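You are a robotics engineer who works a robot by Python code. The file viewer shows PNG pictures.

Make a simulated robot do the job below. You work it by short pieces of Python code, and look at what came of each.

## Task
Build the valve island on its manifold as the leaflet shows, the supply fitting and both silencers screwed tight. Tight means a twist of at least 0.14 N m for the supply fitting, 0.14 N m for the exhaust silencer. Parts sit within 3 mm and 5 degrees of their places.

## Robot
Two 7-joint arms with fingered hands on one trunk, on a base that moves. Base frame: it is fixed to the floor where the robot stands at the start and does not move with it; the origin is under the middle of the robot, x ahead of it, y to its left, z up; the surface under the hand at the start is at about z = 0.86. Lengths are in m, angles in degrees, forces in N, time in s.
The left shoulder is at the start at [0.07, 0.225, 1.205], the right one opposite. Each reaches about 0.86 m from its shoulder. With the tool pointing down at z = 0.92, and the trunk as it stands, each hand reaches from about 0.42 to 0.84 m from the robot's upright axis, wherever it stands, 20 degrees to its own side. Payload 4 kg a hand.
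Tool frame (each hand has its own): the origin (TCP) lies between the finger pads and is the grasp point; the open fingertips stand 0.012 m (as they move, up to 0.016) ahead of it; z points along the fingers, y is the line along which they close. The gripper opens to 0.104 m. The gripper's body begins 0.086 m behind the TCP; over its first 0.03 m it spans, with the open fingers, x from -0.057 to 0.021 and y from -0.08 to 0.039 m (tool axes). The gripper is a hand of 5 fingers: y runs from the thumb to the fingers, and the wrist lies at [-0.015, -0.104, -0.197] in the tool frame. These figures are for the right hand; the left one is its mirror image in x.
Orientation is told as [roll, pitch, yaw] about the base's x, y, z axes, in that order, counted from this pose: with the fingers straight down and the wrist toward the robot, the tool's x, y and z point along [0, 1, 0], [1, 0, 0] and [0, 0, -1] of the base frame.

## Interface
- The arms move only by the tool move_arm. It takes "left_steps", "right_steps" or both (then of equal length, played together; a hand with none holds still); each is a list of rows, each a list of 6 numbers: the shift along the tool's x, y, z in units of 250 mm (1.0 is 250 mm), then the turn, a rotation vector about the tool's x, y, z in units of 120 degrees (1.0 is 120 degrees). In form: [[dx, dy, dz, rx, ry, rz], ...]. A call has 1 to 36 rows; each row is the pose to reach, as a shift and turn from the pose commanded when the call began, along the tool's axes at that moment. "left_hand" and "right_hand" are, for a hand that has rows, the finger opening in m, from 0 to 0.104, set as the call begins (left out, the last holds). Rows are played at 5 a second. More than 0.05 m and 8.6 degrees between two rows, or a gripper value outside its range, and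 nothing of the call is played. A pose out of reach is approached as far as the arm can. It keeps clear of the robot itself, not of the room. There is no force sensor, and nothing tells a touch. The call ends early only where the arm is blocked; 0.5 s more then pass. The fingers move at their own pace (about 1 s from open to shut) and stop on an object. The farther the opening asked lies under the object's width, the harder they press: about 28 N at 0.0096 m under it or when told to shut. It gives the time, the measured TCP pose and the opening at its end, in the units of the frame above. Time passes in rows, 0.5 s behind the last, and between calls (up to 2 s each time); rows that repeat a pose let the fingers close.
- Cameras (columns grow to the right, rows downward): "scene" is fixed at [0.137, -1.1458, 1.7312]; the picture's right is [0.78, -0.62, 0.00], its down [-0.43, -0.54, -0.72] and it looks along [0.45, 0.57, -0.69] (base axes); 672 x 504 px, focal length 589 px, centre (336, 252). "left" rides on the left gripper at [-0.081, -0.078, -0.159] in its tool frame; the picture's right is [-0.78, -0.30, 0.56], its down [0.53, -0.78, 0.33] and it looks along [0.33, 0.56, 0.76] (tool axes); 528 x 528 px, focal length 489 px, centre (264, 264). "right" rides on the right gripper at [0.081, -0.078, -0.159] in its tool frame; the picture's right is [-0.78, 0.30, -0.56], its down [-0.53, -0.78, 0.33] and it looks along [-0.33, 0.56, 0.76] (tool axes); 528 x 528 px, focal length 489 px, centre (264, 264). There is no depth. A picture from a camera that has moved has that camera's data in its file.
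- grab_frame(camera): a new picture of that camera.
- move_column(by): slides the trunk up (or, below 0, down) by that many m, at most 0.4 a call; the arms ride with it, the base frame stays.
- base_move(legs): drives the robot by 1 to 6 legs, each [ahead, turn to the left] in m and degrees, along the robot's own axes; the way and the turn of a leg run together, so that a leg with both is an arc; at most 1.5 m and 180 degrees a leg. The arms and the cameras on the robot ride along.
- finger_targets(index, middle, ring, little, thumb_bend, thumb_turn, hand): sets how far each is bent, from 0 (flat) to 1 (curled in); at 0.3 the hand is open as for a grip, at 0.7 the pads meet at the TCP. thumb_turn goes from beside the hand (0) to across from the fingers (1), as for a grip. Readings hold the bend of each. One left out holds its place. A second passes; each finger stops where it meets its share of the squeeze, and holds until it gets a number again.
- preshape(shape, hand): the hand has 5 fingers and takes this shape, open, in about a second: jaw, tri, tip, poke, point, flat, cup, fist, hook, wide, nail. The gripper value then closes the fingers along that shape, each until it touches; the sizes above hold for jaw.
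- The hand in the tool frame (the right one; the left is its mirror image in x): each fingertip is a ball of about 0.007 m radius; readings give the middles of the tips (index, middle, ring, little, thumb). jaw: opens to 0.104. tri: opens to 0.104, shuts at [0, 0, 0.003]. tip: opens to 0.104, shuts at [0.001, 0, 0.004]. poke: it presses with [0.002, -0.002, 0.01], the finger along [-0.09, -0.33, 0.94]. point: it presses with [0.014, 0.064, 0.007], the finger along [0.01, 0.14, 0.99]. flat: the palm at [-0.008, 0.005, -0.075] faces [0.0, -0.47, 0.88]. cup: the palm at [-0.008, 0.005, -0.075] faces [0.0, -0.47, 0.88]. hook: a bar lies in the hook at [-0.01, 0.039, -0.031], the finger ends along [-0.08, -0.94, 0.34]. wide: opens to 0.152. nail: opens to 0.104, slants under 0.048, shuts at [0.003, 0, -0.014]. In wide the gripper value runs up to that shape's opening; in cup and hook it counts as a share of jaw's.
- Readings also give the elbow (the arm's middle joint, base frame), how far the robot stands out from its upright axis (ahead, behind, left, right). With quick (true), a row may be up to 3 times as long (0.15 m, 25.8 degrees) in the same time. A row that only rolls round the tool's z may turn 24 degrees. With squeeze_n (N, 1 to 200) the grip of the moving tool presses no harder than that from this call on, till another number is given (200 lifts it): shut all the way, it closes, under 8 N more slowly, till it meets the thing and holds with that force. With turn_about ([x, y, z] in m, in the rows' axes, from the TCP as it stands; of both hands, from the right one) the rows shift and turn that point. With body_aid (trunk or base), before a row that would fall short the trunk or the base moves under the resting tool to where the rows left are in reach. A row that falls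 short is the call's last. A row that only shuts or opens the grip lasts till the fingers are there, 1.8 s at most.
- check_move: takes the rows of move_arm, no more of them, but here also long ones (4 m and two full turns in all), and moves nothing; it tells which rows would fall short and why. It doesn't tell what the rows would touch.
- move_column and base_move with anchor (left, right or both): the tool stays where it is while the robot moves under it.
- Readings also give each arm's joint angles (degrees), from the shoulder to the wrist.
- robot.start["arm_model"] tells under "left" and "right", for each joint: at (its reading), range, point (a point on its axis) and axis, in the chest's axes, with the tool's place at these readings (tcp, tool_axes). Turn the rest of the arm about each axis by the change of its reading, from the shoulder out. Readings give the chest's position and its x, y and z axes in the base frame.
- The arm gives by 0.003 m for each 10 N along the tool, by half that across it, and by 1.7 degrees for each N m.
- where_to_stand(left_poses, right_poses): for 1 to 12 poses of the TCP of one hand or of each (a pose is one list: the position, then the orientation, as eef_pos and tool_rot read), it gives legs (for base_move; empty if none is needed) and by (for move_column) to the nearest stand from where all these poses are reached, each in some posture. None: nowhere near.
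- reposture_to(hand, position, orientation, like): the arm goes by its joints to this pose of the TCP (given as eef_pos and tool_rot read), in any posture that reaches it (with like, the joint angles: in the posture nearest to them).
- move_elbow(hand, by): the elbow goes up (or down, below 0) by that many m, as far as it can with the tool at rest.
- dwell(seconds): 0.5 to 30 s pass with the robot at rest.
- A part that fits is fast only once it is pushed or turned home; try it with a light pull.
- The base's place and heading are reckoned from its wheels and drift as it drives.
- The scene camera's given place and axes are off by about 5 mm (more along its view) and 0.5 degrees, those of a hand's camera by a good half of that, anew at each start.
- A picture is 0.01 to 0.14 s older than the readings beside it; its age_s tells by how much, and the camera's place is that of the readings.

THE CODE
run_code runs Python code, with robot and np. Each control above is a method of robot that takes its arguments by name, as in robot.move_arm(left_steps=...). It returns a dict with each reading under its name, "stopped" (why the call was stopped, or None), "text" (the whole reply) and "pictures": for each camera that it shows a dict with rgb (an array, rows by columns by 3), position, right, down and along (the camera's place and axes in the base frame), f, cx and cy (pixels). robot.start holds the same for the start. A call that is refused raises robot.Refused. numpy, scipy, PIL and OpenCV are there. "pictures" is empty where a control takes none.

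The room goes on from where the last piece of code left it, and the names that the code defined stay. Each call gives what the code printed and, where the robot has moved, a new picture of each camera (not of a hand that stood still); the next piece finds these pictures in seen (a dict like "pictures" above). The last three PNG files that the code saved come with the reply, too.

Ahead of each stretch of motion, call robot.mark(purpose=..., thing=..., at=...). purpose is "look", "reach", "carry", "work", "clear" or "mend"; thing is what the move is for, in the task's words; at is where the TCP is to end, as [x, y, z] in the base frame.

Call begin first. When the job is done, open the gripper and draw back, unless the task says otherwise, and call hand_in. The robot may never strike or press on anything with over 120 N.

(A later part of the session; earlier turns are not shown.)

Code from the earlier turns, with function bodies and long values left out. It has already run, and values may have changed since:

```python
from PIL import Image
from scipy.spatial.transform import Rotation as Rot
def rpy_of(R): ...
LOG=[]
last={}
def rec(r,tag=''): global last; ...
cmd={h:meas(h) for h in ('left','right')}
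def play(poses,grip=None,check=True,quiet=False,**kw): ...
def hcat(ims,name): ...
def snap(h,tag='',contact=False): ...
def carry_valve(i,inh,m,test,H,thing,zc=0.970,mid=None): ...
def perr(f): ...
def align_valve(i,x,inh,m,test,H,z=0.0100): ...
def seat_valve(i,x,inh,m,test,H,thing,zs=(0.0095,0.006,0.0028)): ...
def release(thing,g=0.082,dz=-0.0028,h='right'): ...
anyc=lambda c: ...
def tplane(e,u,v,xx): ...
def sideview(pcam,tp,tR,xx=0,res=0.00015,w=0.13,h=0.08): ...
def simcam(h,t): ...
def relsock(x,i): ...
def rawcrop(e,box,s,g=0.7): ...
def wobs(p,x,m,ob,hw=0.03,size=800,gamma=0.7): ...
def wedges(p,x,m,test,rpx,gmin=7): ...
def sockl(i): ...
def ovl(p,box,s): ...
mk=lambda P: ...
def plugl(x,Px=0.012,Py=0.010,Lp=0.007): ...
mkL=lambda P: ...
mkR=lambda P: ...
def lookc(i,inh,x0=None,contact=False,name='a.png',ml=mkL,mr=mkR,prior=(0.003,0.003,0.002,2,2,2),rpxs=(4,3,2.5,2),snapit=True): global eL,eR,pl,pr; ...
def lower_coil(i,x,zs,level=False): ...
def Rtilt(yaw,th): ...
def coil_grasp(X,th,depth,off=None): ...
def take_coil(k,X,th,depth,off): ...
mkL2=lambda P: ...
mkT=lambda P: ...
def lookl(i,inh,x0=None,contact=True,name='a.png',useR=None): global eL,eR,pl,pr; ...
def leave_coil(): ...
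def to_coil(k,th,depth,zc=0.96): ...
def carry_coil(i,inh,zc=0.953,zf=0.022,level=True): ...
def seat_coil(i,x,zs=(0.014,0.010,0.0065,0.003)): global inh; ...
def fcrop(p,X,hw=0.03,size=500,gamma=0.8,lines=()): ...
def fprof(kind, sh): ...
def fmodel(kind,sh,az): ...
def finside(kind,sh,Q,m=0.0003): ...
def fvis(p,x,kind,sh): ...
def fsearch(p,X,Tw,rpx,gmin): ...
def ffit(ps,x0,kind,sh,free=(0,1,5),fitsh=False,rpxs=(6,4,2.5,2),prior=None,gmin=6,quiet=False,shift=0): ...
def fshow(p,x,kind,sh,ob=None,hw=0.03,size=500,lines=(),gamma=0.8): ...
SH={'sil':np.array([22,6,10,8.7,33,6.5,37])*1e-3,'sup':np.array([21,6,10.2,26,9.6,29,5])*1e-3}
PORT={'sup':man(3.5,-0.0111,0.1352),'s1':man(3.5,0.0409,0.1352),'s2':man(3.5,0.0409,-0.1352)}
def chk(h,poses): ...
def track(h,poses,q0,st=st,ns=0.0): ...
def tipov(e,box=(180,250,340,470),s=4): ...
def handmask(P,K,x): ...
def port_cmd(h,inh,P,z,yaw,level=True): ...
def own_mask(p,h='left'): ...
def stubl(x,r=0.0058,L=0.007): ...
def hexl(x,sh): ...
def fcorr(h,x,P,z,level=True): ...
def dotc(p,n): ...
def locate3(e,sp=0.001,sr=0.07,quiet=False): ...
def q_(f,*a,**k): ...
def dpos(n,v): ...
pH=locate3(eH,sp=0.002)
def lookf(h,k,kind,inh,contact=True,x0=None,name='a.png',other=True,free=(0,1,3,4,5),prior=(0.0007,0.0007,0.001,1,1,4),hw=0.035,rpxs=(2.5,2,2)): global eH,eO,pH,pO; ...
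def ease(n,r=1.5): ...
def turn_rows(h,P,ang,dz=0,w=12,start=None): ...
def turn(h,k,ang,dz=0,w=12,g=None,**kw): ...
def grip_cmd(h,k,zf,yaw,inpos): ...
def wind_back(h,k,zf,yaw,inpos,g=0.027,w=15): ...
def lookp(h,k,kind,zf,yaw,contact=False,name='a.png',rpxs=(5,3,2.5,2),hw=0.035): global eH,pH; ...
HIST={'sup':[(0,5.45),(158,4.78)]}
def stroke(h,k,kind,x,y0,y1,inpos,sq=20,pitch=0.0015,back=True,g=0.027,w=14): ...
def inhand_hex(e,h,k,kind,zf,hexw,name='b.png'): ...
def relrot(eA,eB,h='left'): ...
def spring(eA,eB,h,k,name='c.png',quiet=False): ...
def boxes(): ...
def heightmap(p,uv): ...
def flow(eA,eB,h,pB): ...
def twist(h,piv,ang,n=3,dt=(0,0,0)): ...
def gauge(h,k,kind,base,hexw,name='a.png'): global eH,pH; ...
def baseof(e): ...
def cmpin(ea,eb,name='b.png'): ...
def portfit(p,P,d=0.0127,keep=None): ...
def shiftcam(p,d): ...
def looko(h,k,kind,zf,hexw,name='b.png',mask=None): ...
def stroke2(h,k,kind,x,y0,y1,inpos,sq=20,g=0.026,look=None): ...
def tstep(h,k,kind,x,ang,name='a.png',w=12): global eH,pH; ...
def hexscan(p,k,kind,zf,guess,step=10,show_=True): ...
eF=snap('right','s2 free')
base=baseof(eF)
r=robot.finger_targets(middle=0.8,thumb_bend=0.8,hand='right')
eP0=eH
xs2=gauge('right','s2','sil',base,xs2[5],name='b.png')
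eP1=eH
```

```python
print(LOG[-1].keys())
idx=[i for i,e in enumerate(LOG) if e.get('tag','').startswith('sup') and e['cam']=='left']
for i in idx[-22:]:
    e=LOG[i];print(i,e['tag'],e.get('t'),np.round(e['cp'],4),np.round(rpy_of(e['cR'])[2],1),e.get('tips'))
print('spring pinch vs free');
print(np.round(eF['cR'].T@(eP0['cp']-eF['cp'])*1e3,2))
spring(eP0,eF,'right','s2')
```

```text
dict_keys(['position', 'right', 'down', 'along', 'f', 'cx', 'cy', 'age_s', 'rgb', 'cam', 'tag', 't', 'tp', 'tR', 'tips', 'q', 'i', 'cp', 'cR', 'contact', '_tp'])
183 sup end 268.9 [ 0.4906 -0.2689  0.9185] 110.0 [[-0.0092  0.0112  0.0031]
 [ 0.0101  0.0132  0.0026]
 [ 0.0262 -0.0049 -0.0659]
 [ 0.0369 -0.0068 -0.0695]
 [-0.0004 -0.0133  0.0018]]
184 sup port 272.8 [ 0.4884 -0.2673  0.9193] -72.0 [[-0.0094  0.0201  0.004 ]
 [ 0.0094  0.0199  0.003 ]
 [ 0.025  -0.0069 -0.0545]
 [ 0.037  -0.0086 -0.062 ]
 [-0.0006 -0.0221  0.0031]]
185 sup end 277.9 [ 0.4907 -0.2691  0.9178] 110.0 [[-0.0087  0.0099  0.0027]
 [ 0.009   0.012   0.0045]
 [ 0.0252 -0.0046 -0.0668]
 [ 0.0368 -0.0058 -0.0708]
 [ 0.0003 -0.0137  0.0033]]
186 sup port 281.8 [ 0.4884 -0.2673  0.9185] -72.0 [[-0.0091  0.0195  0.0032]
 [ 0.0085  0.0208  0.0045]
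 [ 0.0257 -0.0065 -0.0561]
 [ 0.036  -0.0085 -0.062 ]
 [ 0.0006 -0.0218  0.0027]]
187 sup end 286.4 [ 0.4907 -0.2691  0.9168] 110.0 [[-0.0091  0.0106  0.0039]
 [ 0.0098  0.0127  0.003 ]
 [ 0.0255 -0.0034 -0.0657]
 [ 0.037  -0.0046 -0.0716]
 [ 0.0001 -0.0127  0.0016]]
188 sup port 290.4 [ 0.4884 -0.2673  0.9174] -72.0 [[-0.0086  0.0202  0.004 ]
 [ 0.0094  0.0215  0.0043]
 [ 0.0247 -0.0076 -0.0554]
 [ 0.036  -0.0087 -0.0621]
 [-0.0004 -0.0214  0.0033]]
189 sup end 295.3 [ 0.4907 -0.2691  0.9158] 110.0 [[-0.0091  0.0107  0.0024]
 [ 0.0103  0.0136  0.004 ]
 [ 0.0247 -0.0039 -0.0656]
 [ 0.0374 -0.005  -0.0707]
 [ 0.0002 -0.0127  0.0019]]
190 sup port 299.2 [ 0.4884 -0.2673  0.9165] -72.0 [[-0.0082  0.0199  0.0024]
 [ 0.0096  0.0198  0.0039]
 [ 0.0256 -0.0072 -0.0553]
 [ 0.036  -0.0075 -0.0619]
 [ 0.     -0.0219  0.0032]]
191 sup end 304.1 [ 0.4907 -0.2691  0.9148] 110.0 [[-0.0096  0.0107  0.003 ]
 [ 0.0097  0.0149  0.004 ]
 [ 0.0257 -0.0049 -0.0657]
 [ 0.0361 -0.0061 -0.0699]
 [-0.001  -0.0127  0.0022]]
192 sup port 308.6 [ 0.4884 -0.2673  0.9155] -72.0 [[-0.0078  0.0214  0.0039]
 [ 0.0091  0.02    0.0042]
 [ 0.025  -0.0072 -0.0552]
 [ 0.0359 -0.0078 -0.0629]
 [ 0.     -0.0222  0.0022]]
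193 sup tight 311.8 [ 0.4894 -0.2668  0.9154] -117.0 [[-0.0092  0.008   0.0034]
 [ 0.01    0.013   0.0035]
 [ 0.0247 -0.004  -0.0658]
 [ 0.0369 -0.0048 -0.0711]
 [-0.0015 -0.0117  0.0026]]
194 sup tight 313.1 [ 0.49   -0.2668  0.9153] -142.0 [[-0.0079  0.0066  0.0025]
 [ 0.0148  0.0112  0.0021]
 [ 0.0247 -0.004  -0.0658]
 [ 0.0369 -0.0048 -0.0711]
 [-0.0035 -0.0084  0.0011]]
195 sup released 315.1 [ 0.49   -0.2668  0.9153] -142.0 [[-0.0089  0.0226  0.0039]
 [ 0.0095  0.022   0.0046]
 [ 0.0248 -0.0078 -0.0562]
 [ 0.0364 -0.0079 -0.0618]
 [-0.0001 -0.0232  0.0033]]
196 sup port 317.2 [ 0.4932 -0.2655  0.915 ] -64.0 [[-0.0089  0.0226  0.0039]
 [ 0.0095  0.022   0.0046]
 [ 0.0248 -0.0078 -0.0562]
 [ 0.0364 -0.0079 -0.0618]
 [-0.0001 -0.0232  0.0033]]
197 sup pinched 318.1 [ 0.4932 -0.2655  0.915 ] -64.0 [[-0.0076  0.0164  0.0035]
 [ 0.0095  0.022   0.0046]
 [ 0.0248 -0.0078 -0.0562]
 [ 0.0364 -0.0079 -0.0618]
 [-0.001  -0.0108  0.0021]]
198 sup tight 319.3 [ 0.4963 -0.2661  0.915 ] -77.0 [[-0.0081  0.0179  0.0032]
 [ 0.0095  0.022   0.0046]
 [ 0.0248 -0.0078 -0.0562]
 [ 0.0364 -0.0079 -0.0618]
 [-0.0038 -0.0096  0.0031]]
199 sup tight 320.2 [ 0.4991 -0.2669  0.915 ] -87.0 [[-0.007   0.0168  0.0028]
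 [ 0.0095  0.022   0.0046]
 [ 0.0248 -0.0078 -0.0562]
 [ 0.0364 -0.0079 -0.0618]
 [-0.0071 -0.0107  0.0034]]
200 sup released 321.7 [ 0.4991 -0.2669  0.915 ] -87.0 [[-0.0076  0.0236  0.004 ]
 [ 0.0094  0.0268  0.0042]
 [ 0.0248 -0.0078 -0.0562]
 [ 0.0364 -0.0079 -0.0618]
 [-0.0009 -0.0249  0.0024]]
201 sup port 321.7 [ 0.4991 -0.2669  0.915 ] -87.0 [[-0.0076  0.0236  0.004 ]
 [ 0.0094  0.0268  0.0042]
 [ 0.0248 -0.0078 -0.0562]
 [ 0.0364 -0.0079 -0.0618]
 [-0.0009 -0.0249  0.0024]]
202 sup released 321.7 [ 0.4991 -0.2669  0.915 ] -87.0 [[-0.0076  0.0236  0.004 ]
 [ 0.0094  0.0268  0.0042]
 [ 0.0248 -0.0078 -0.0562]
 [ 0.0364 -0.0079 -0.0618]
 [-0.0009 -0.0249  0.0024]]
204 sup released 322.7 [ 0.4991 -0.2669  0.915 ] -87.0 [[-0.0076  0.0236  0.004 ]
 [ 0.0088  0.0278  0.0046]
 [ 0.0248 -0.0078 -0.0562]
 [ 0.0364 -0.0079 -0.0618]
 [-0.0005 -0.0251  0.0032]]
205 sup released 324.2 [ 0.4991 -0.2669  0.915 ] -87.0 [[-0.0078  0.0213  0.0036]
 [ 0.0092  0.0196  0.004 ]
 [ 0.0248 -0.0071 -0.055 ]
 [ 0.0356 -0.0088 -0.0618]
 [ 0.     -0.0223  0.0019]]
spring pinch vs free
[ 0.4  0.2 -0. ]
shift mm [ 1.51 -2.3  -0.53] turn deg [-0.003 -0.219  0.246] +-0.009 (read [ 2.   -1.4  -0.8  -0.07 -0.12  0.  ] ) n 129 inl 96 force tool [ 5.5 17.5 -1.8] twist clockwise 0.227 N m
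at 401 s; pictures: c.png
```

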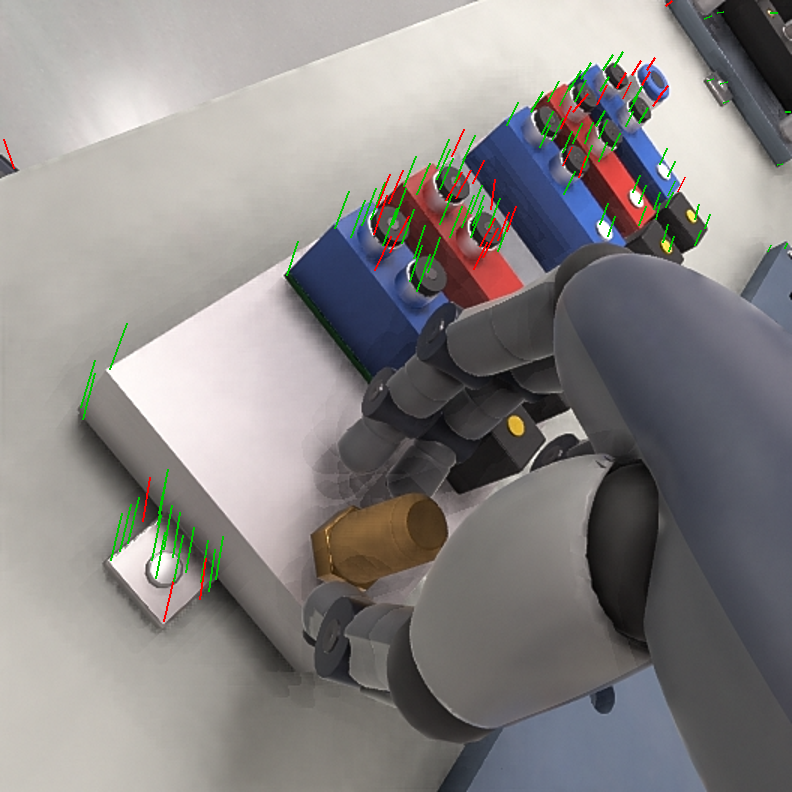

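```python
ims=[]
for e in (eF,eP0,eP1):
    p=q_(locate3,e,sp=0.003,sr=0.15)
    yy=np.r_[PORT['s2']+[0,0,0.0002],0,0,-1061.5]
    im,b,s_=fcrop(p,yy[:3]+[0,0,0.006],0.02,650,0.7,());im2,b,s_=fcrop(p,yy[:3]+[0,0,0.006],0.02,650,0.7,hexl(yy,SH['sil']))
    ims.append((im,im2))
hcat([i[0] for i in ims],'a.png');hcat([i[1] for i in ims],'b.png')
```

```text
at 401 s; pictures: a.png, b.png
```

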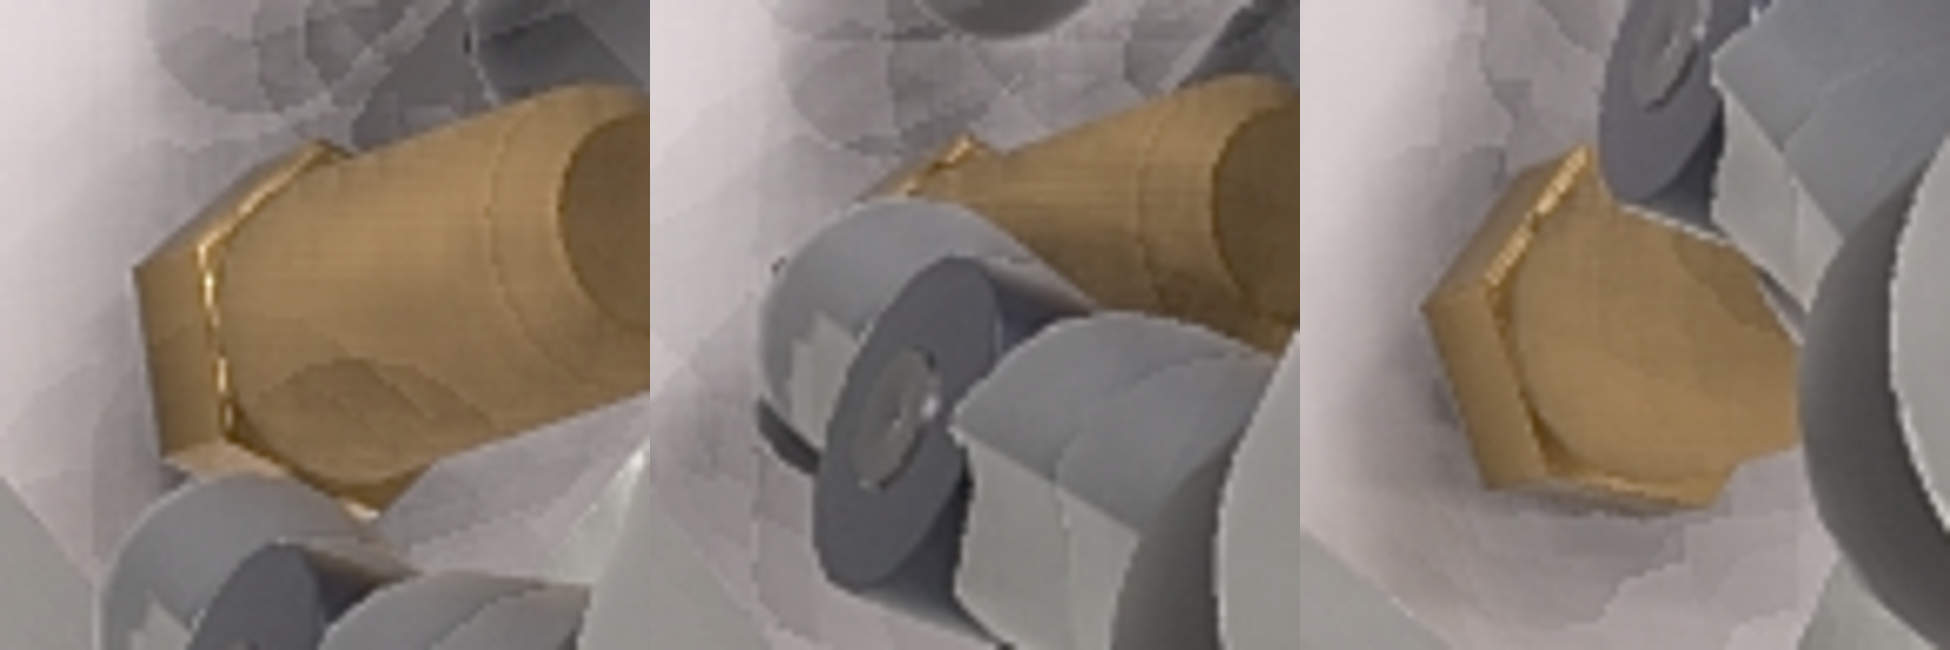

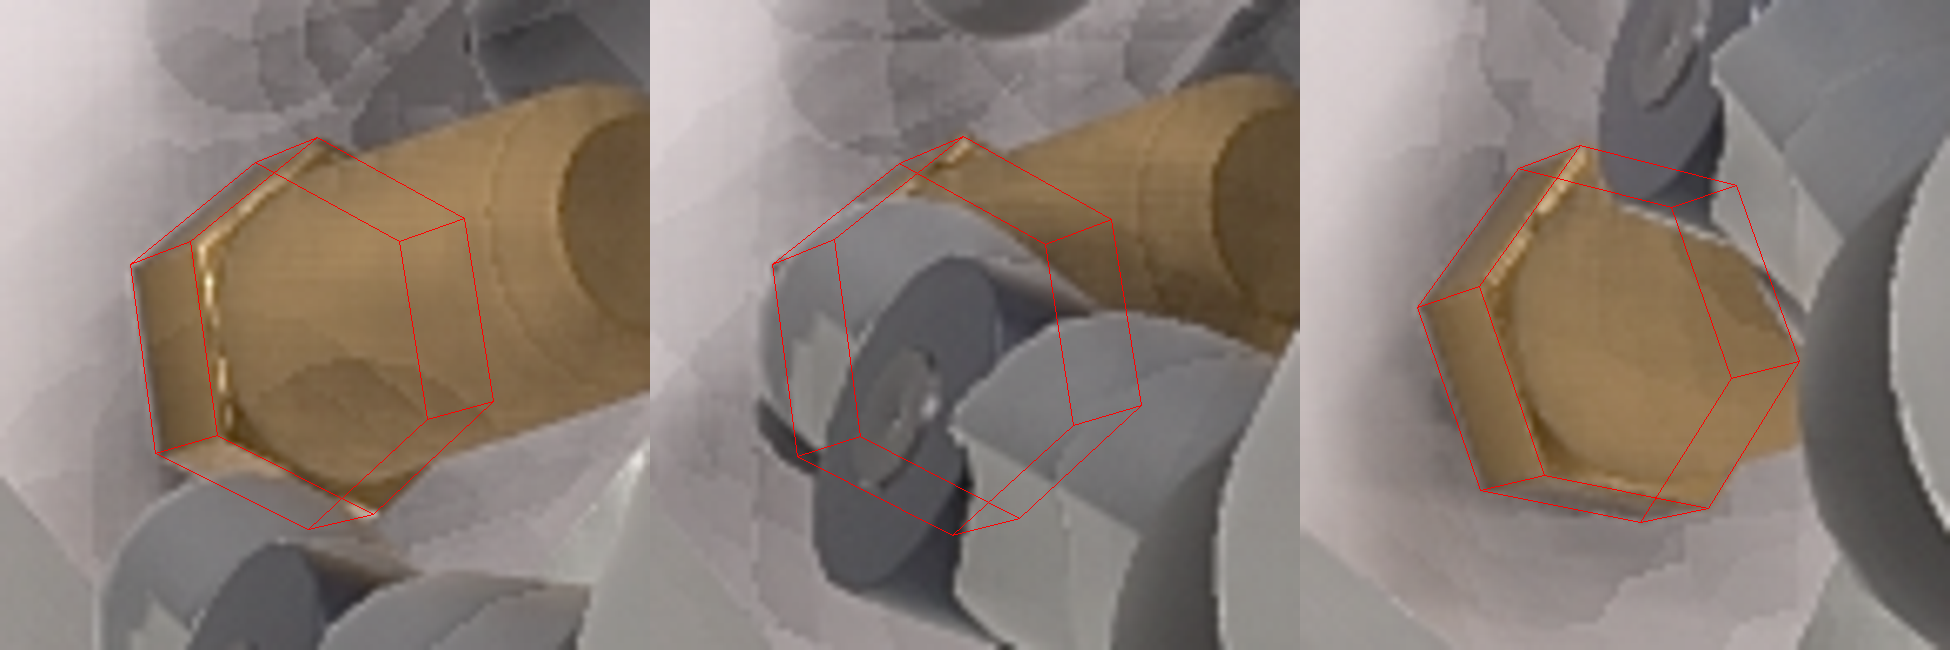

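```python
print(HIST['sup'])
ims=[]
for i in (192,193,194,195,196,197,198,199,200,205):
    e=LOG[i];p=q_(locate3,e,sp=0.003,sr=0.15);p['fmask']=own_mask(p,'left')
    sc,y,ob=hexscan(p,'sup','sup',0.0003,0,show_=False)
    print(i,e['tag'],'yaw %.1f'%rpy_of(e['cR'])[2],'hex %.1f score %.1f'%(y[5]%60,sc),np.round((y[:2]-PORT['sup'][:2])*1e3,2))
    if i in (195,196,199,205): ims.append(fshow(p,y,'sup',SH['sup'],ob,hw=0.025,size=480,lines=hexl(y,SH['sup'])[:1]))
hcat(ims,'a.png')
for i,e in enumerate(LOG):
    if e['tag'].startswith('s2') and e['cam']=='right' and i>len(LOG)-22: print(i,e['tag'],e['t'],np.round(rpy_of(e['cR'])[2],1),np.round(e['tips'][[0,1,4]]*1e3,1).tolist())
```

```text
[(0, 5.45), (158, 4.78), (np.float64(319.7104318783049), np.float64(4.003587241157458)), (np.float64(497.5829741565818), np.float64(3.0668877633067693)), (np.float64(675.2945013052952), np.float64(2.098002661725662)), (np.float64(852.0081470903598), np.float64(1.1914513239443814)), (np.float64(1031.408184403792), np.float64(0.4585645620531764))]
192 sup port yaw -72.0 hex 50.3 score 16.4 [ 0.11 -0.03]
193 sup tight yaw -117.0 hex 19.2 score 13.8 [ 0.37 -0.07]
194 sup tight yaw -142.0 hex 19.0 score 14.0 [0.18 0.16]
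195 sup released yaw -142.0 hex 18.7 score 22.0 [0.19 0.41]
196 sup port yaw -64.0 hex 19.9 score 22.0 [-0.01 -0.01]
197 sup pinched yaw -64.0 hex 19.3 score 21.5 [0.03 0.01]
198 sup tight yaw -77.0 hex 20.0 score 25.7 [ 0.05 -0.01]
199 sup tight yaw -87.0 hex 19.3 score 16.5 [-0.03 -0.08]
200 sup released yaw -87.0 hex 19.5 score 21.7 [-0.03  0.04]
205 sup released yaw -87.0 hex 18.6 score 21.3 [-0.08 -0.1 ]
221 s2 port 358.7 -138.0 [[9.8, 19.4, 3.4], [-9.6, 20.5, 3.6], [-0.4, -21.1, 2.9]]
223 s2 port 367.6 -138.0 [[8.6, 20.3, 3.3], [-8.7, 20.1, 3.9], [0.4, -20.3, 2.7]]
225 s2 port 376.5 -138.0 [[9.0, 19.5, 4.3], [-8.4, 20.1, 3.7], [0.5, -21.4, 2.9]]
227 s2 port 385.1 -138.0 [[9.8, 19.9, 3.1], [-8.9, 19.4, 4.3], [-0.5, -20.4, 2.7]]
228 s2 tight 389.3 97.0 [[9.3, 15.6, 4.7], [-10.6, -0.7, -2.2], [5.5, -9.2, 2.1]]
229 s2 released 391.2 97.0 [[8.8, 21.3, 4.0], [-9.1, 21.3, 5.2], [1.1, -21.0, 2.7]]
230 s2 port 391.2 97.0 [[8.8, 21.3, 4.0], [-9.1, 21.3, 5.2], [1.1, -21.0, 2.7]]
232 s2 open 391.2 97.0 [[8.8, 21.3, 4.0], [-9.1, 21.3, 5.2], [1.1, -21.0, 2.7]]
235 s2 tight 395.7 120.0 [[10.7, 11.0, 3.8], [-8.6, 10.9, 3.3], [-1.5, -12.2, 1.5]]
236 s2 tight 396.8 102.0 [[9.2, 8.9, 4.5], [-8.6, 10.9, 3.3], [-4.4, -11.4, 1.5]]
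237 s2 free 398.7 106.0 [[9.8, 20.4, 3.7], [-8.5, 21.2, 4.1], [-0.8, -21.8, 2.8]]
238 s2 port 398.7 106.0 [[9.8, 20.4, 3.7], [-8.5, 21.2, 4.1], [-0.8, -21.8, 2.8]]
239 s2 tight 400.3 106.0 [[9.8, 20.4, 3.7], [-10.9, 15.0, 2.1], [6.0, -5.7, 2.7]]
240 s2 tight 401.5 93.0 [[8.5, 22.7, 4.1], [-9.6, 9.8, -0.2], [5.1, 12.9, -7.1]]
at 401 s; pictures: a.png
```

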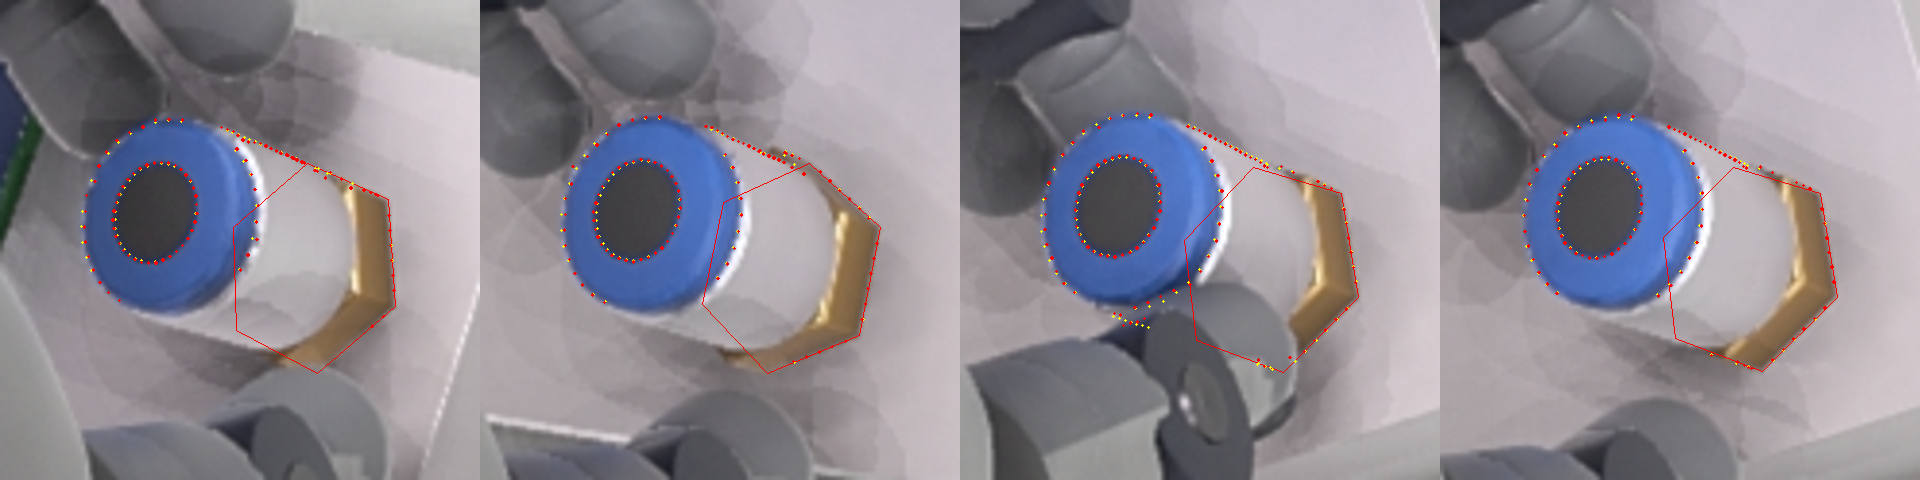

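```python
def grip_geo(e,k):
    p=q_(locate3,e,sp=0.003,sr=0.15);c=p['tR'].T@(PORT[k]-p['tp']);T=e['tips'][[0,1,4]]-c
    print('  centre',np.round(c*1e3,1),'angles',np.round(np.degrees(np.arctan2(T[:,1],T[:,0]))%360),'dist',np.round(np.hypot(T[:,0],T[:,1])*1e3,1),'true-cmd tool',np.round(p['tR'].T@(p['tp']-e['cp'])*1e3,2),'rot',np.round(np.degrees(Rot.from_matrix(p['tR']@e['cR'].T).as_rotvec()),2))
for i in (196,197,198,199,205): print(i,LOG[i]['tag']);grip_geo(LOG[i],'sup')
spring(LOG[197],LOG[196],'left','sup');spring(LOG[199],LOG[205],'left','sup');spring(LOG[194],LOG[195],'left','sup')
for i in (228,229,235,236,237,239,240): print(i,LOG[i]['tag']);grip_geo(LOG[i],'s2')
spring(LOG[228],LOG[229],'right','s2')
print(last['text'])
```

```text
196 sup port
  centre [-5.6  0.  21.2] angles [ 98.  56. 283.] dist [22.8 26.7 23.9] true-cmd tool [ 0.74 -0.57 -1.34] rot [-0.15 -0.03  0.11]
197 sup pinched
  centre [-5.5  3.3 20.8] angles [ 99.  51. 288.] dist [13.3 24.  14.8] true-cmd tool [ 0.57 -3.76 -0.86] rot [ 0.1  -0.01  0.09]
198 sup tight
  centre [-6.9  3.3 20.6] angles [ 95.  49. 284.] dist [14.6 24.9 13.3] true-cmd tool [-0.83 -4.04 -0.74] rot [-0.16 -0.08  0.16]
199 sup tight
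  centre [-8.3  3.  20.4] angles [ 85.  47. 275.] dist [13.9 26.1 13.7] true-cmd tool [-2.15 -3.34 -0.53] rot [-0.17  0.03  0.25]
205 sup released
  centre [-9.3  0.2 21.1] angles [ 86.  46. 292.] dist [21.1 26.7 24.4] true-cmd tool [-1.22 -0.65 -1.19] rot [-0.27 -0.1   0.13]
shift mm [-1.5   2.63 -0.65] turn deg [0.271 0.054 0.019] +-0.019 (read [-1.    1.3  -1.3   0.27 -0.09  0.1 ] ) n 79 inl 44 force tool [ 1.3 20.1 -2.1] twist clockwise 0.125 N m
shift mm [-1.17  2.64 -0.51] turn deg [0.152 0.132 0.136] +-0.009 (read [-0.2   3.9  -1.7   0.1   0.01  0.1 ] ) n 109 inl 96 force tool [ 6.8 18.  -1.6] twist clockwise 0.249 N m
shift mm [-0.75  3.42  0.13] turn deg [-0.017  0.119  0.097] +-0.030 (read [-1.6   3.9  -1.6   0.02  0.14  0.2 ] ) n 20 inl 13 force tool [21.  10.1  0.4] twist clockwise 0.069 N m
228 s2 tight
  centre [ 3.8  4.5 23. ] angles [ 64. 200. 277.] dist [12.4 15.4 13.8] true-cmd tool [-4.53 -3.83 -0.98] rot [ 0.14  0.16 -0.55]
229 s2 released
  centre [ 0.   1.3 22.7] angles [ 66. 115. 273.] dist [21.8 22.  22.3] true-cmd tool [-0.66 -0.54 -0.69] rot [-0.02 -0.04 -0.13]
235 s2 tight
  centre [ 1.1  1.7 21.5] angles [ 44. 136. 259.] dist [13.4 13.4 14.1] true-cmd tool [-1.53 -1.   -0.51] rot [-0.04 -0.06 -0.04]
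236 s2 tight
  centre [-0.1  1.3 21.9] angles [ 39. 131. 251.] dist [12.  12.9 13.4] true-cmd tool [-0.37 -0.61 -1.03] rot [ 0.28 -0.38  0.12]
237 s2 free
  centre [-4.4  1.1 19.6] angles [ 54. 101. 279.] dist [24.  20.5 23.2] true-cmd tool [-0.86 -0.71 -0.47] rot [-0.2  -0.01 -0.16]
239 s2 tight
  centre [-3.6  3.6 18.9] angles [ 51. 123. 316.] dist [21.5 13.5 13.4] true-cmd tool [-2.04 -3.46  0.2 ] rot [-0.17 -0.18  0.05]
240 s2 tight
  centre [-8.3 -3.4 19.8] angles [57. 96. 50.] dist [31.  13.2 21.1] true-cmd tool [-0.06  3.45 -0.67] rot [ 0.09 -0.05 -0.07]
shift mm [ 4.15 -2.76  0.19] turn deg [ 0.154  0.082 -0.475] +-0.012 (read [ 6.   -3.7   1.    0.41 -0.05 -0.5 ] ) n 125 inl 80 force tool [25.3 21.6  0.6] twist clockwise -0.246 N m
t: 401.5
left_eef_pos: [0.5541, -0.2988, 1.0014]
left_tool_rot: [-0.2, 0.0, -100.1]
left_finger_gap: 0.0269
left_shape: tri
left_bend: [0.6, 0.6, 0.95, 0.96, 0.59, 1.0]
left_fingertips: [[-0.0102, 0.0196, 0.0041], [0.0092, 0.0196, 0.004], [0.0248, -0.0071, -0.055], [0.0356, -0.0088, -0.0618], [0.0, -0.0223, 0.0019]]
left_joint angles: [83.2, 60.7, -102.0, 114.3, 109.6, -49.2, -53.7]
left_elbow: [0.4274, 0.0519, 1.2823]
right_eef_pos: [0.5037, -0.538, 0.9165]
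right_tool_rot: [0.2, 0.0, 92.8]
right_finger_gap: 0.0001
right_shape: fingers
right_bend: [0.58, 0.7, 0.95, 0.96, 0.81, 1.0]
right_fingertips: [[0.0085, 0.0227, 0.0041], [-0.0096, 0.0098, -0.0002], [-0.0253, -0.0071, -0.0549], [-0.0361, -0.0074, -0.0624], [0.0051, 0.0129, -0.0071]]
right_joint angles: [79.1, 43.5, -113.5, 110.6, 98.2, -33.5, -44.5]
right_elbow: [0.4016, -0.8916, 1.2496]
right joints allow a turn about the tool's z of: [10.0, -170.0]
trunk travel left (down, up): [-0.799, 0.141]
robot x, y, heading: [0.1282, -0.4212, -5.5]
stands out: [0.489, 0.27, 0.576, 0.512]
chest position: [0.1317, -0.4217, 1.3067]
chest axes: [[0.9951, -0.0985, 0.0004], [0.0985, 0.9951, -0.0014], [-0.0002, 0.0014, 1.0]]
at 401 s; pictures: c.png
```

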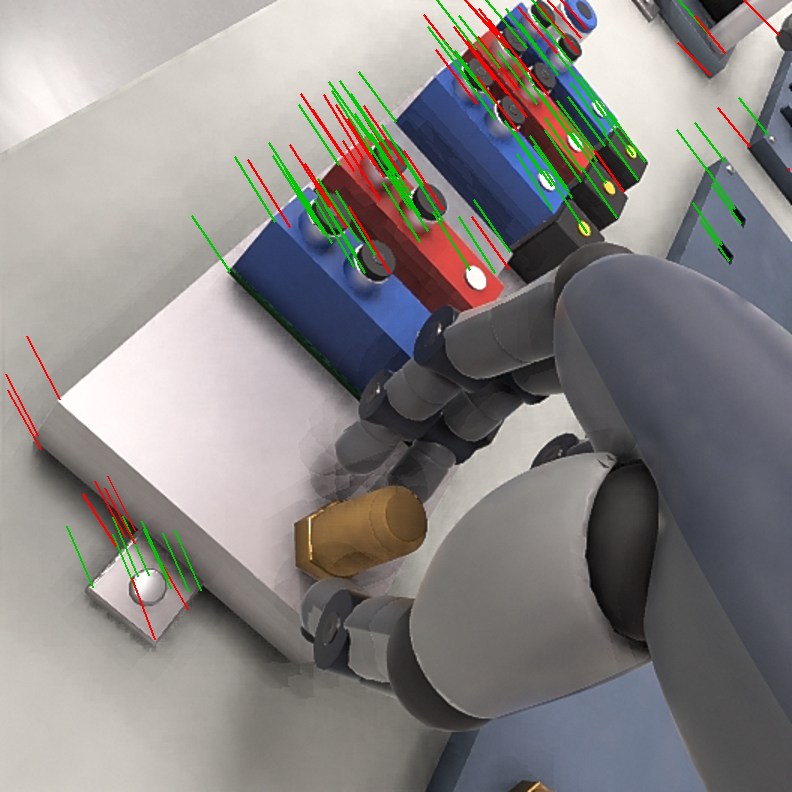

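```python
ims=[]
for i in (228,232,235,236,237,240):
    e=LOG[i];p=q_(locate3,e,sp=0.003,sr=0.15);p['fmask']=own_mask(p,'right')
    sc,y,ob=hexscan(p,'s2','sil',0.0003,-1050,step=6,show_=False)
    y0=np.r_[PORT['s2']+[0,0,0.0003],0,0,y[5]]
    z=ffit([p],y0,'sil',SH['sil'],free=(2,5),rpxs=(2,2),quiet=True)
    print(i,e['tag'],'yaw %.1f'%rpy_of(e['cR'])[2],'hex %.1f score %.1f'%(y[5]%60,sc),np.round((y[:2]-PORT['s2'][:2])*1e3,2),'z %.2f'%((z[2]-PORT['s2'][2])*1e3))
    if i in (228,232,236): ims.append(fshow(p,y,'sil',SH['sil'],None,hw=0.025,size=640,lines=hexl(y,SH['sil'])[:1]))
hcat(ims,'a.png')
Image.fromarray(LOG[228]['rgb']).resize((1000,1000),Image.LANCZOS).save('b.png')
```

```text
228 s2 tight yaw 97.0 hex 35.0 score 19.5 [0.18 0.04] z 0.44
232 s2 open yaw 97.0 hex 1.3 score 21.4 [0.13 0.04] z 0.44
235 s2 tight yaw 120.0 hex 25.4 score 19.7 [0.05 0.08] z 0.39
236 s2 tight yaw 102.0 hex 19.3 score 18.1 [0.06 0.11] z 0.44
237 s2 free yaw 106.0 hex 18.6 score 17.7 [ 0.03 -0.17] z -0.05
240 s2 tight yaw 93.0 hex 19.3 score 10.7 [-0.17 -0.98] z 0.68
at 401 s; pictures: a.png, b.png
```

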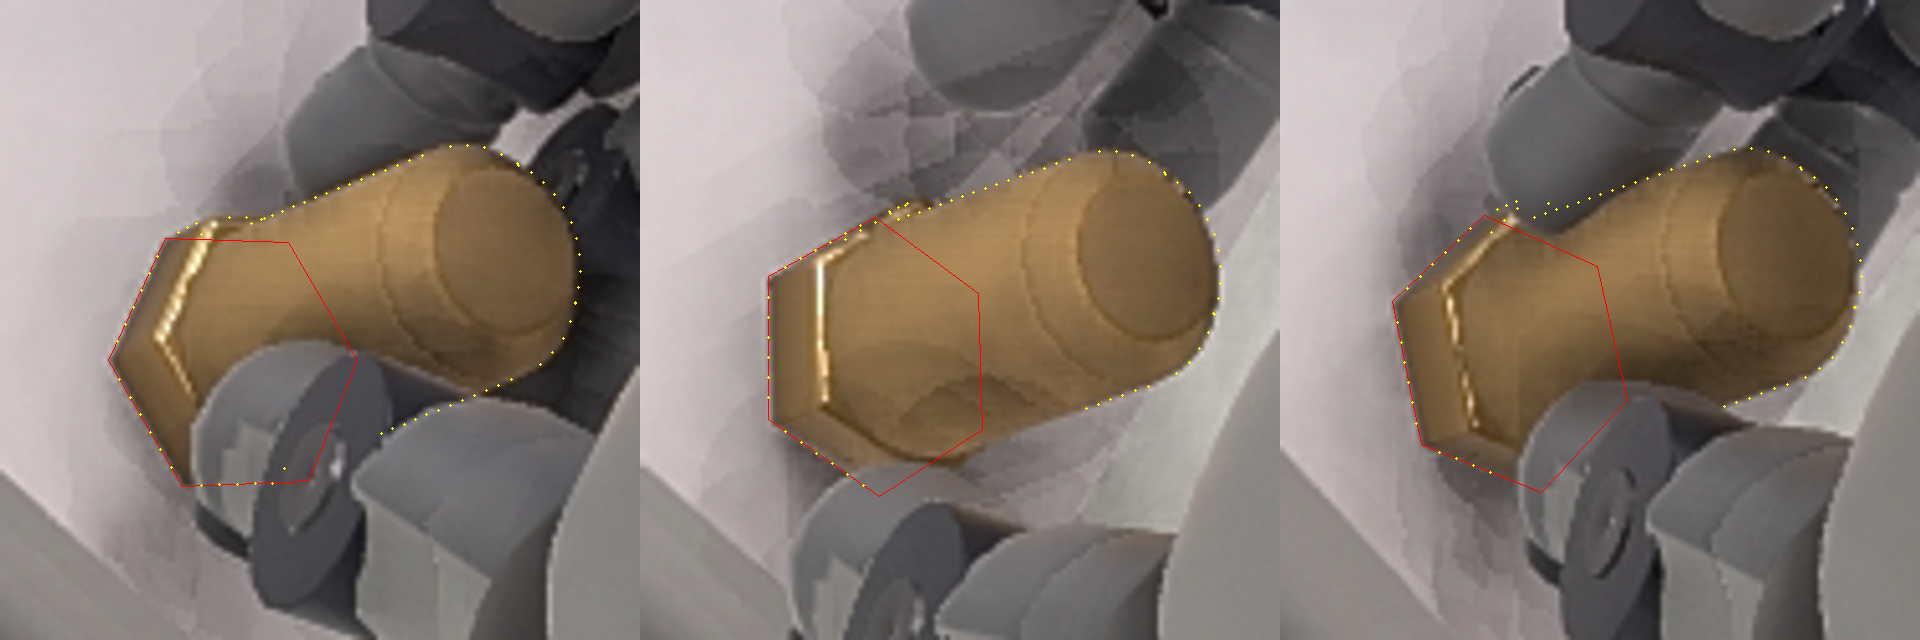

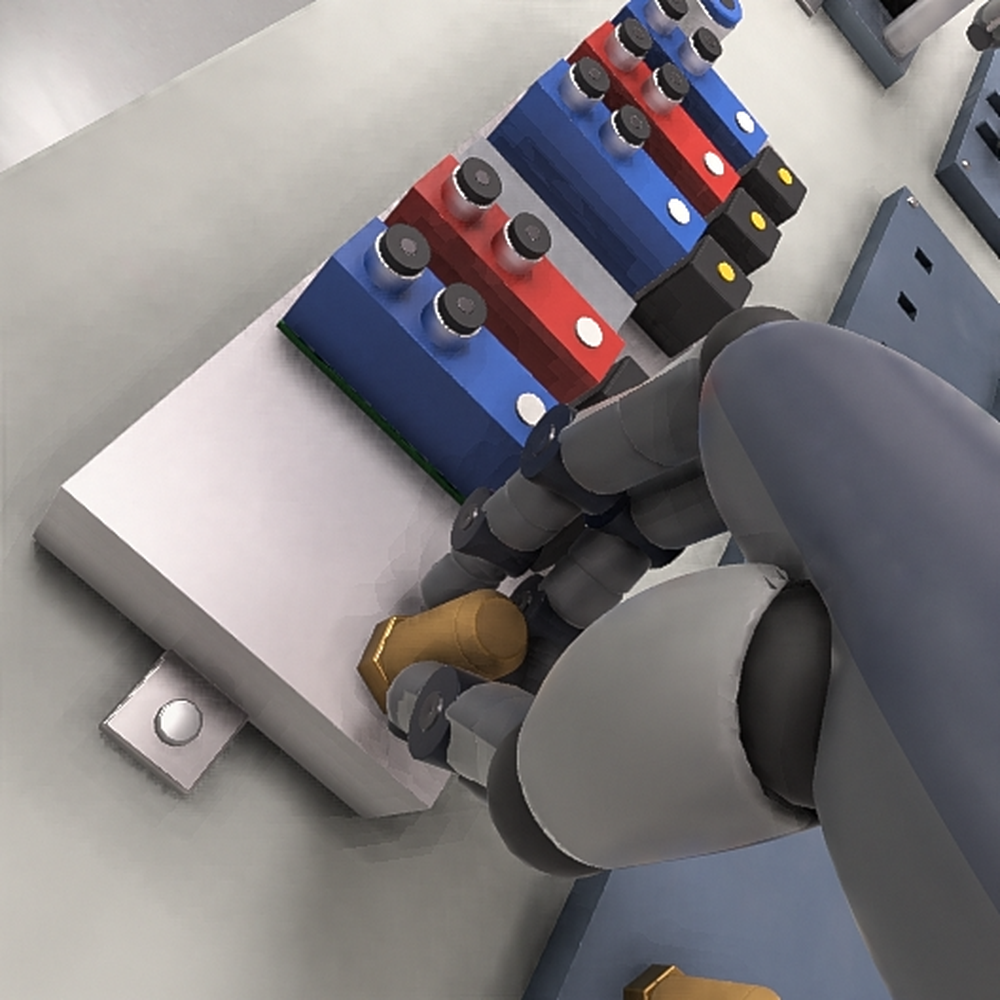

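```python
def fgauge(h,k,free,who,name='b.png',rc=0.0085):
    """net force on the fitting from the hand's sideways give; twist for a single contact"""
    global eH,pH
    eH=snap(h,k+' tight',True);pH=q_(locate3,eH,sp=0.003,sr=0.15);R=pH['tR']
    d=R.T@(pH['tp']-eH['cp'])*1e3-np.array(free);F=-d/np.array([0.15,0.15,0.3]);c=R.T@(PORT[k]-pH['tp']);T=eH['tips'][[0,1,4]]-c
    rd=R.T@(eH['tp']-eH['cp'])*1e3
    n=T[who,:2]/np.linalg.norm(T[who,:2]);Fn=-F[:2]@n;Ft=n[0]*F[1]-n[1]*F[0]
    print('yaw %.1f'%rpy_of(eH['cR'])[2],'centre',np.round(c*1e3,1),'F',np.round(F,1),'read dev',np.round(rd,1),'rot',np.round(R.T@np.degrees(Rot.from_matrix(R@eH['cR'].T).as_rotvec()),2),'dots',len(locate3.o),'rms %.2f'%np.sqrt((locate3.r**2).mean()))
    print('   tips',np.round(eH['tips'][[0,1,4]]*1e3,1).tolist(),'angles',np.round(np.degrees(np.arctan2(T[:,1],T[:,0]))%360),'dist',np.round(np.hypot(T[:,0],T[:,1])*1e3,1),'bend',last[h+'_bend'])
    print('   one contact: normal %.1f along %.1f ratio %.2f twist %.3f'%(Fn,Ft,Ft/Fn,Ft*rc))
    im,b,s_=fcrop(pH,PORT[k]+[0,0,0.014],0.04,700,0.8,());im.save(name)
    return F
robot.mark(purpose='mend',thing='exhaust silencer (right)',at=[round(float(v),4) for v in cmd['right'][0]])
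rec(robot.finger_targets(thumb_bend=0.57,hand='right'),'s2 thumb back')
FREE_R=(-0.72,-0.6,-0.6)
fgauge('right','s2',FREE_R,1)
```

```text
yaw 93.0 centre [-7.6 -1.4 20.4] F [  0.7 -13.7   2.4] read dev [-0.6  2.3 -0.9] rot [-0.08 -0.    0.15] dots 7 rms 0.08
   tips [[8.5, 22.7, 4.1], [-9.5, 13.2, 1.1], [-2.2, -25.7, 2.8]] angles [ 56.  98. 282.] dist [28.9 14.7 24.9] bend [0.59, 0.68, 0.95, 0.96, 0.57, 1.0]
   one contact: normal 13.7 along 1.1 ratio 0.08 twist 0.009
at 403 s; pictures: scene, right, b.png
```

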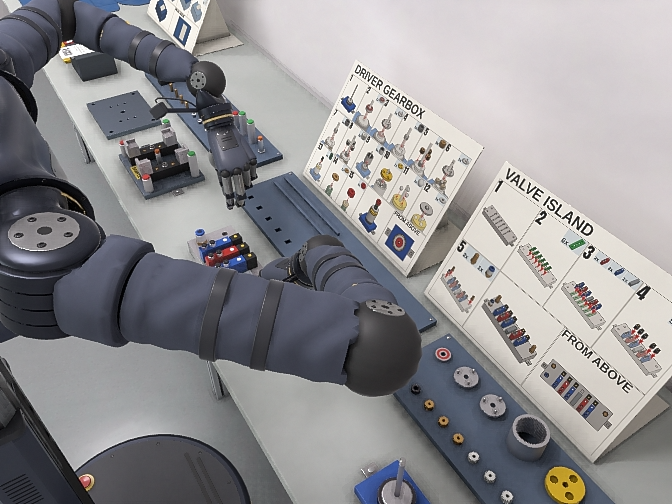

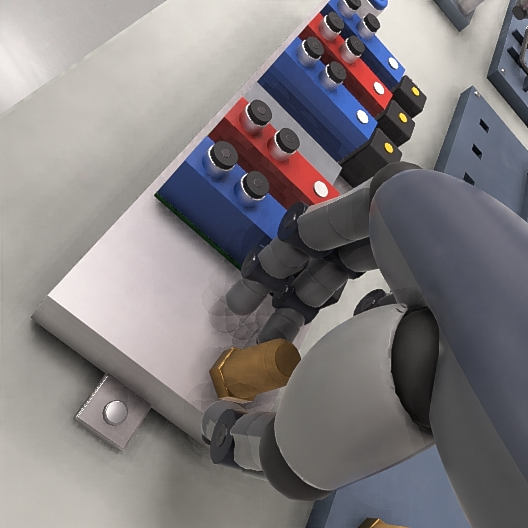

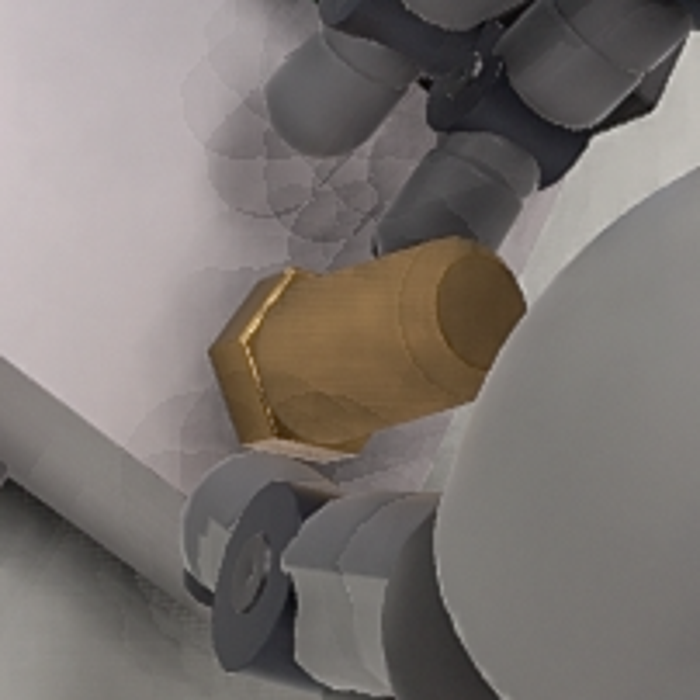

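```python
def shift(h,d,n=2,**kw):
    s0=cmd[h];return play({h:[(s0[0]+s0[1]@np.array(d)*f,s0[1]) for f in ease(n,1.0)]},check=False,quiet=True,**kw)
robot.mark(purpose='work',thing='exhaust silencer (right)',at=[round(float(v),4) for v in cmd['right'][0]+cmd['right'][1]@np.array([-0.003,-0.0045,0])])
shift('right',(-0.003,-0.0045,0))
fgauge('right','s2',FREE_R,1)
```

```text
yaw 93.0 centre [-4.5  1.9 20.6] F [  1.1 -22.1   3.1] read dev [-1.1  3.5 -0.3] rot [-0.04  0.04  0.03] dots 7 rms 0.07
   tips [[8.5, 22.7, 4.1], [-10.8, 15.2, 1.9], [-2.4, -25.2, 3.3]] angles [ 58. 115. 274.] dist [24.5 14.7 27.2] bend [0.59, 0.65, 0.95, 0.96, 0.58, 1.0]
   one contact: normal 20.4 along 8.4 ratio 0.41 twist 0.071
at 404 s; pictures: scene, right, b.png
```

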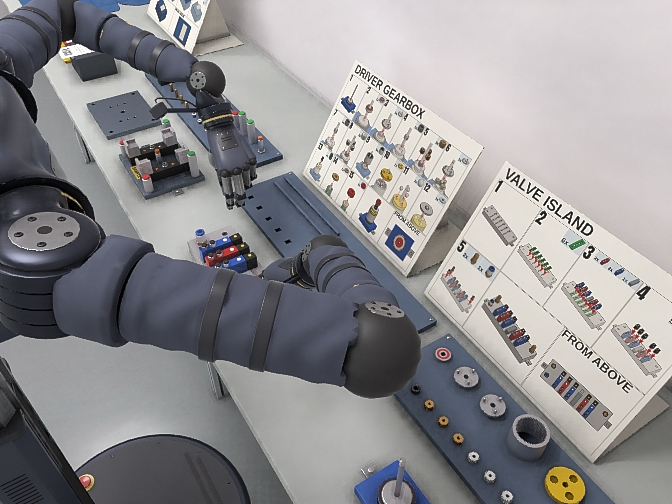

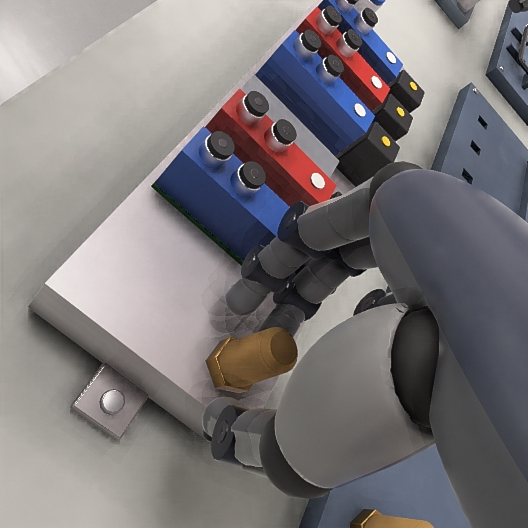

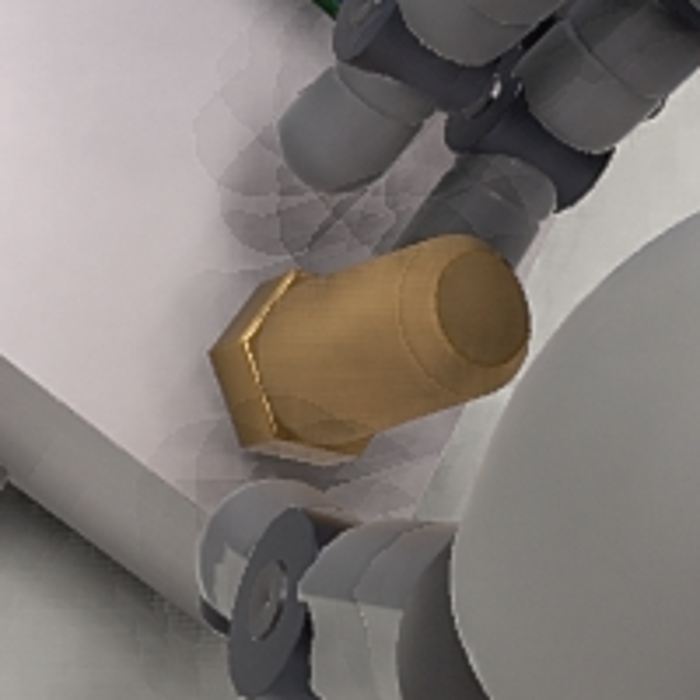

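```python
eA=eH
fgauge('right','s2',FREE_R,1);eB=eH
rec(robot.dwell(seconds=1.5),'dwell')
fgauge('right','s2',FREE_R,1);eC=eH
print(eA['t'],eB['t'],eC['t'])
ims=[]
for e in (LOG[eA['i']-1] if LOG[eA['i']-1]['cam']=='right' else eA,eA,eC):
    print(e['i'],e['tag'])
    ims.append(Image.fromarray(e['rgb'][230:440,170:380]).resize((630,630),Image.LANCZOS))
hcat(ims,'a.png')
```

```text
yaw 93.0 centre [-4.5  1.9 20.6] F [  1.2 -22.1   3. ] read dev [-1.1  3.5 -0.3] rot [-0.06  0.07  0.02] dots 7 rms 0.06
   tips [[8.5, 22.7, 4.1], [-10.8, 15.2, 1.9], [-2.4, -25.2, 3.3]] angles [ 58. 115. 274.] dist [24.5 14.7 27.2] bend [0.59, 0.65, 0.95, 0.96, 0.58, 1.0]
   one contact: normal 20.5 along 8.3 ratio 0.41 twist 0.071
yaw 93.0 centre [-3.8  2.3 20.5] F [  5.3 -19.6   2.5] read dev [-1.3  3.4 -0.3] rot [-0.01 -0.03  0.13] dots 7 rms 0.08
   tips [[8.5, 22.7, 4.1], [-10.8, 15.2, 1.9], [-2.4, -25.2, 3.3]] angles [ 59. 118. 273.] dist [23.9 14.7 27.5] bend [0.59, 0.65, 0.95, 0.96, 0.58, 1.0]
   one contact: normal 19.8 along 4.6 ratio 0.23 twist 0.039
403.7 403.7 405.2
241 s2 tight
242 s2 tight
244 s2 tight
at 405 s; pictures: scene, b.png, a.png
```

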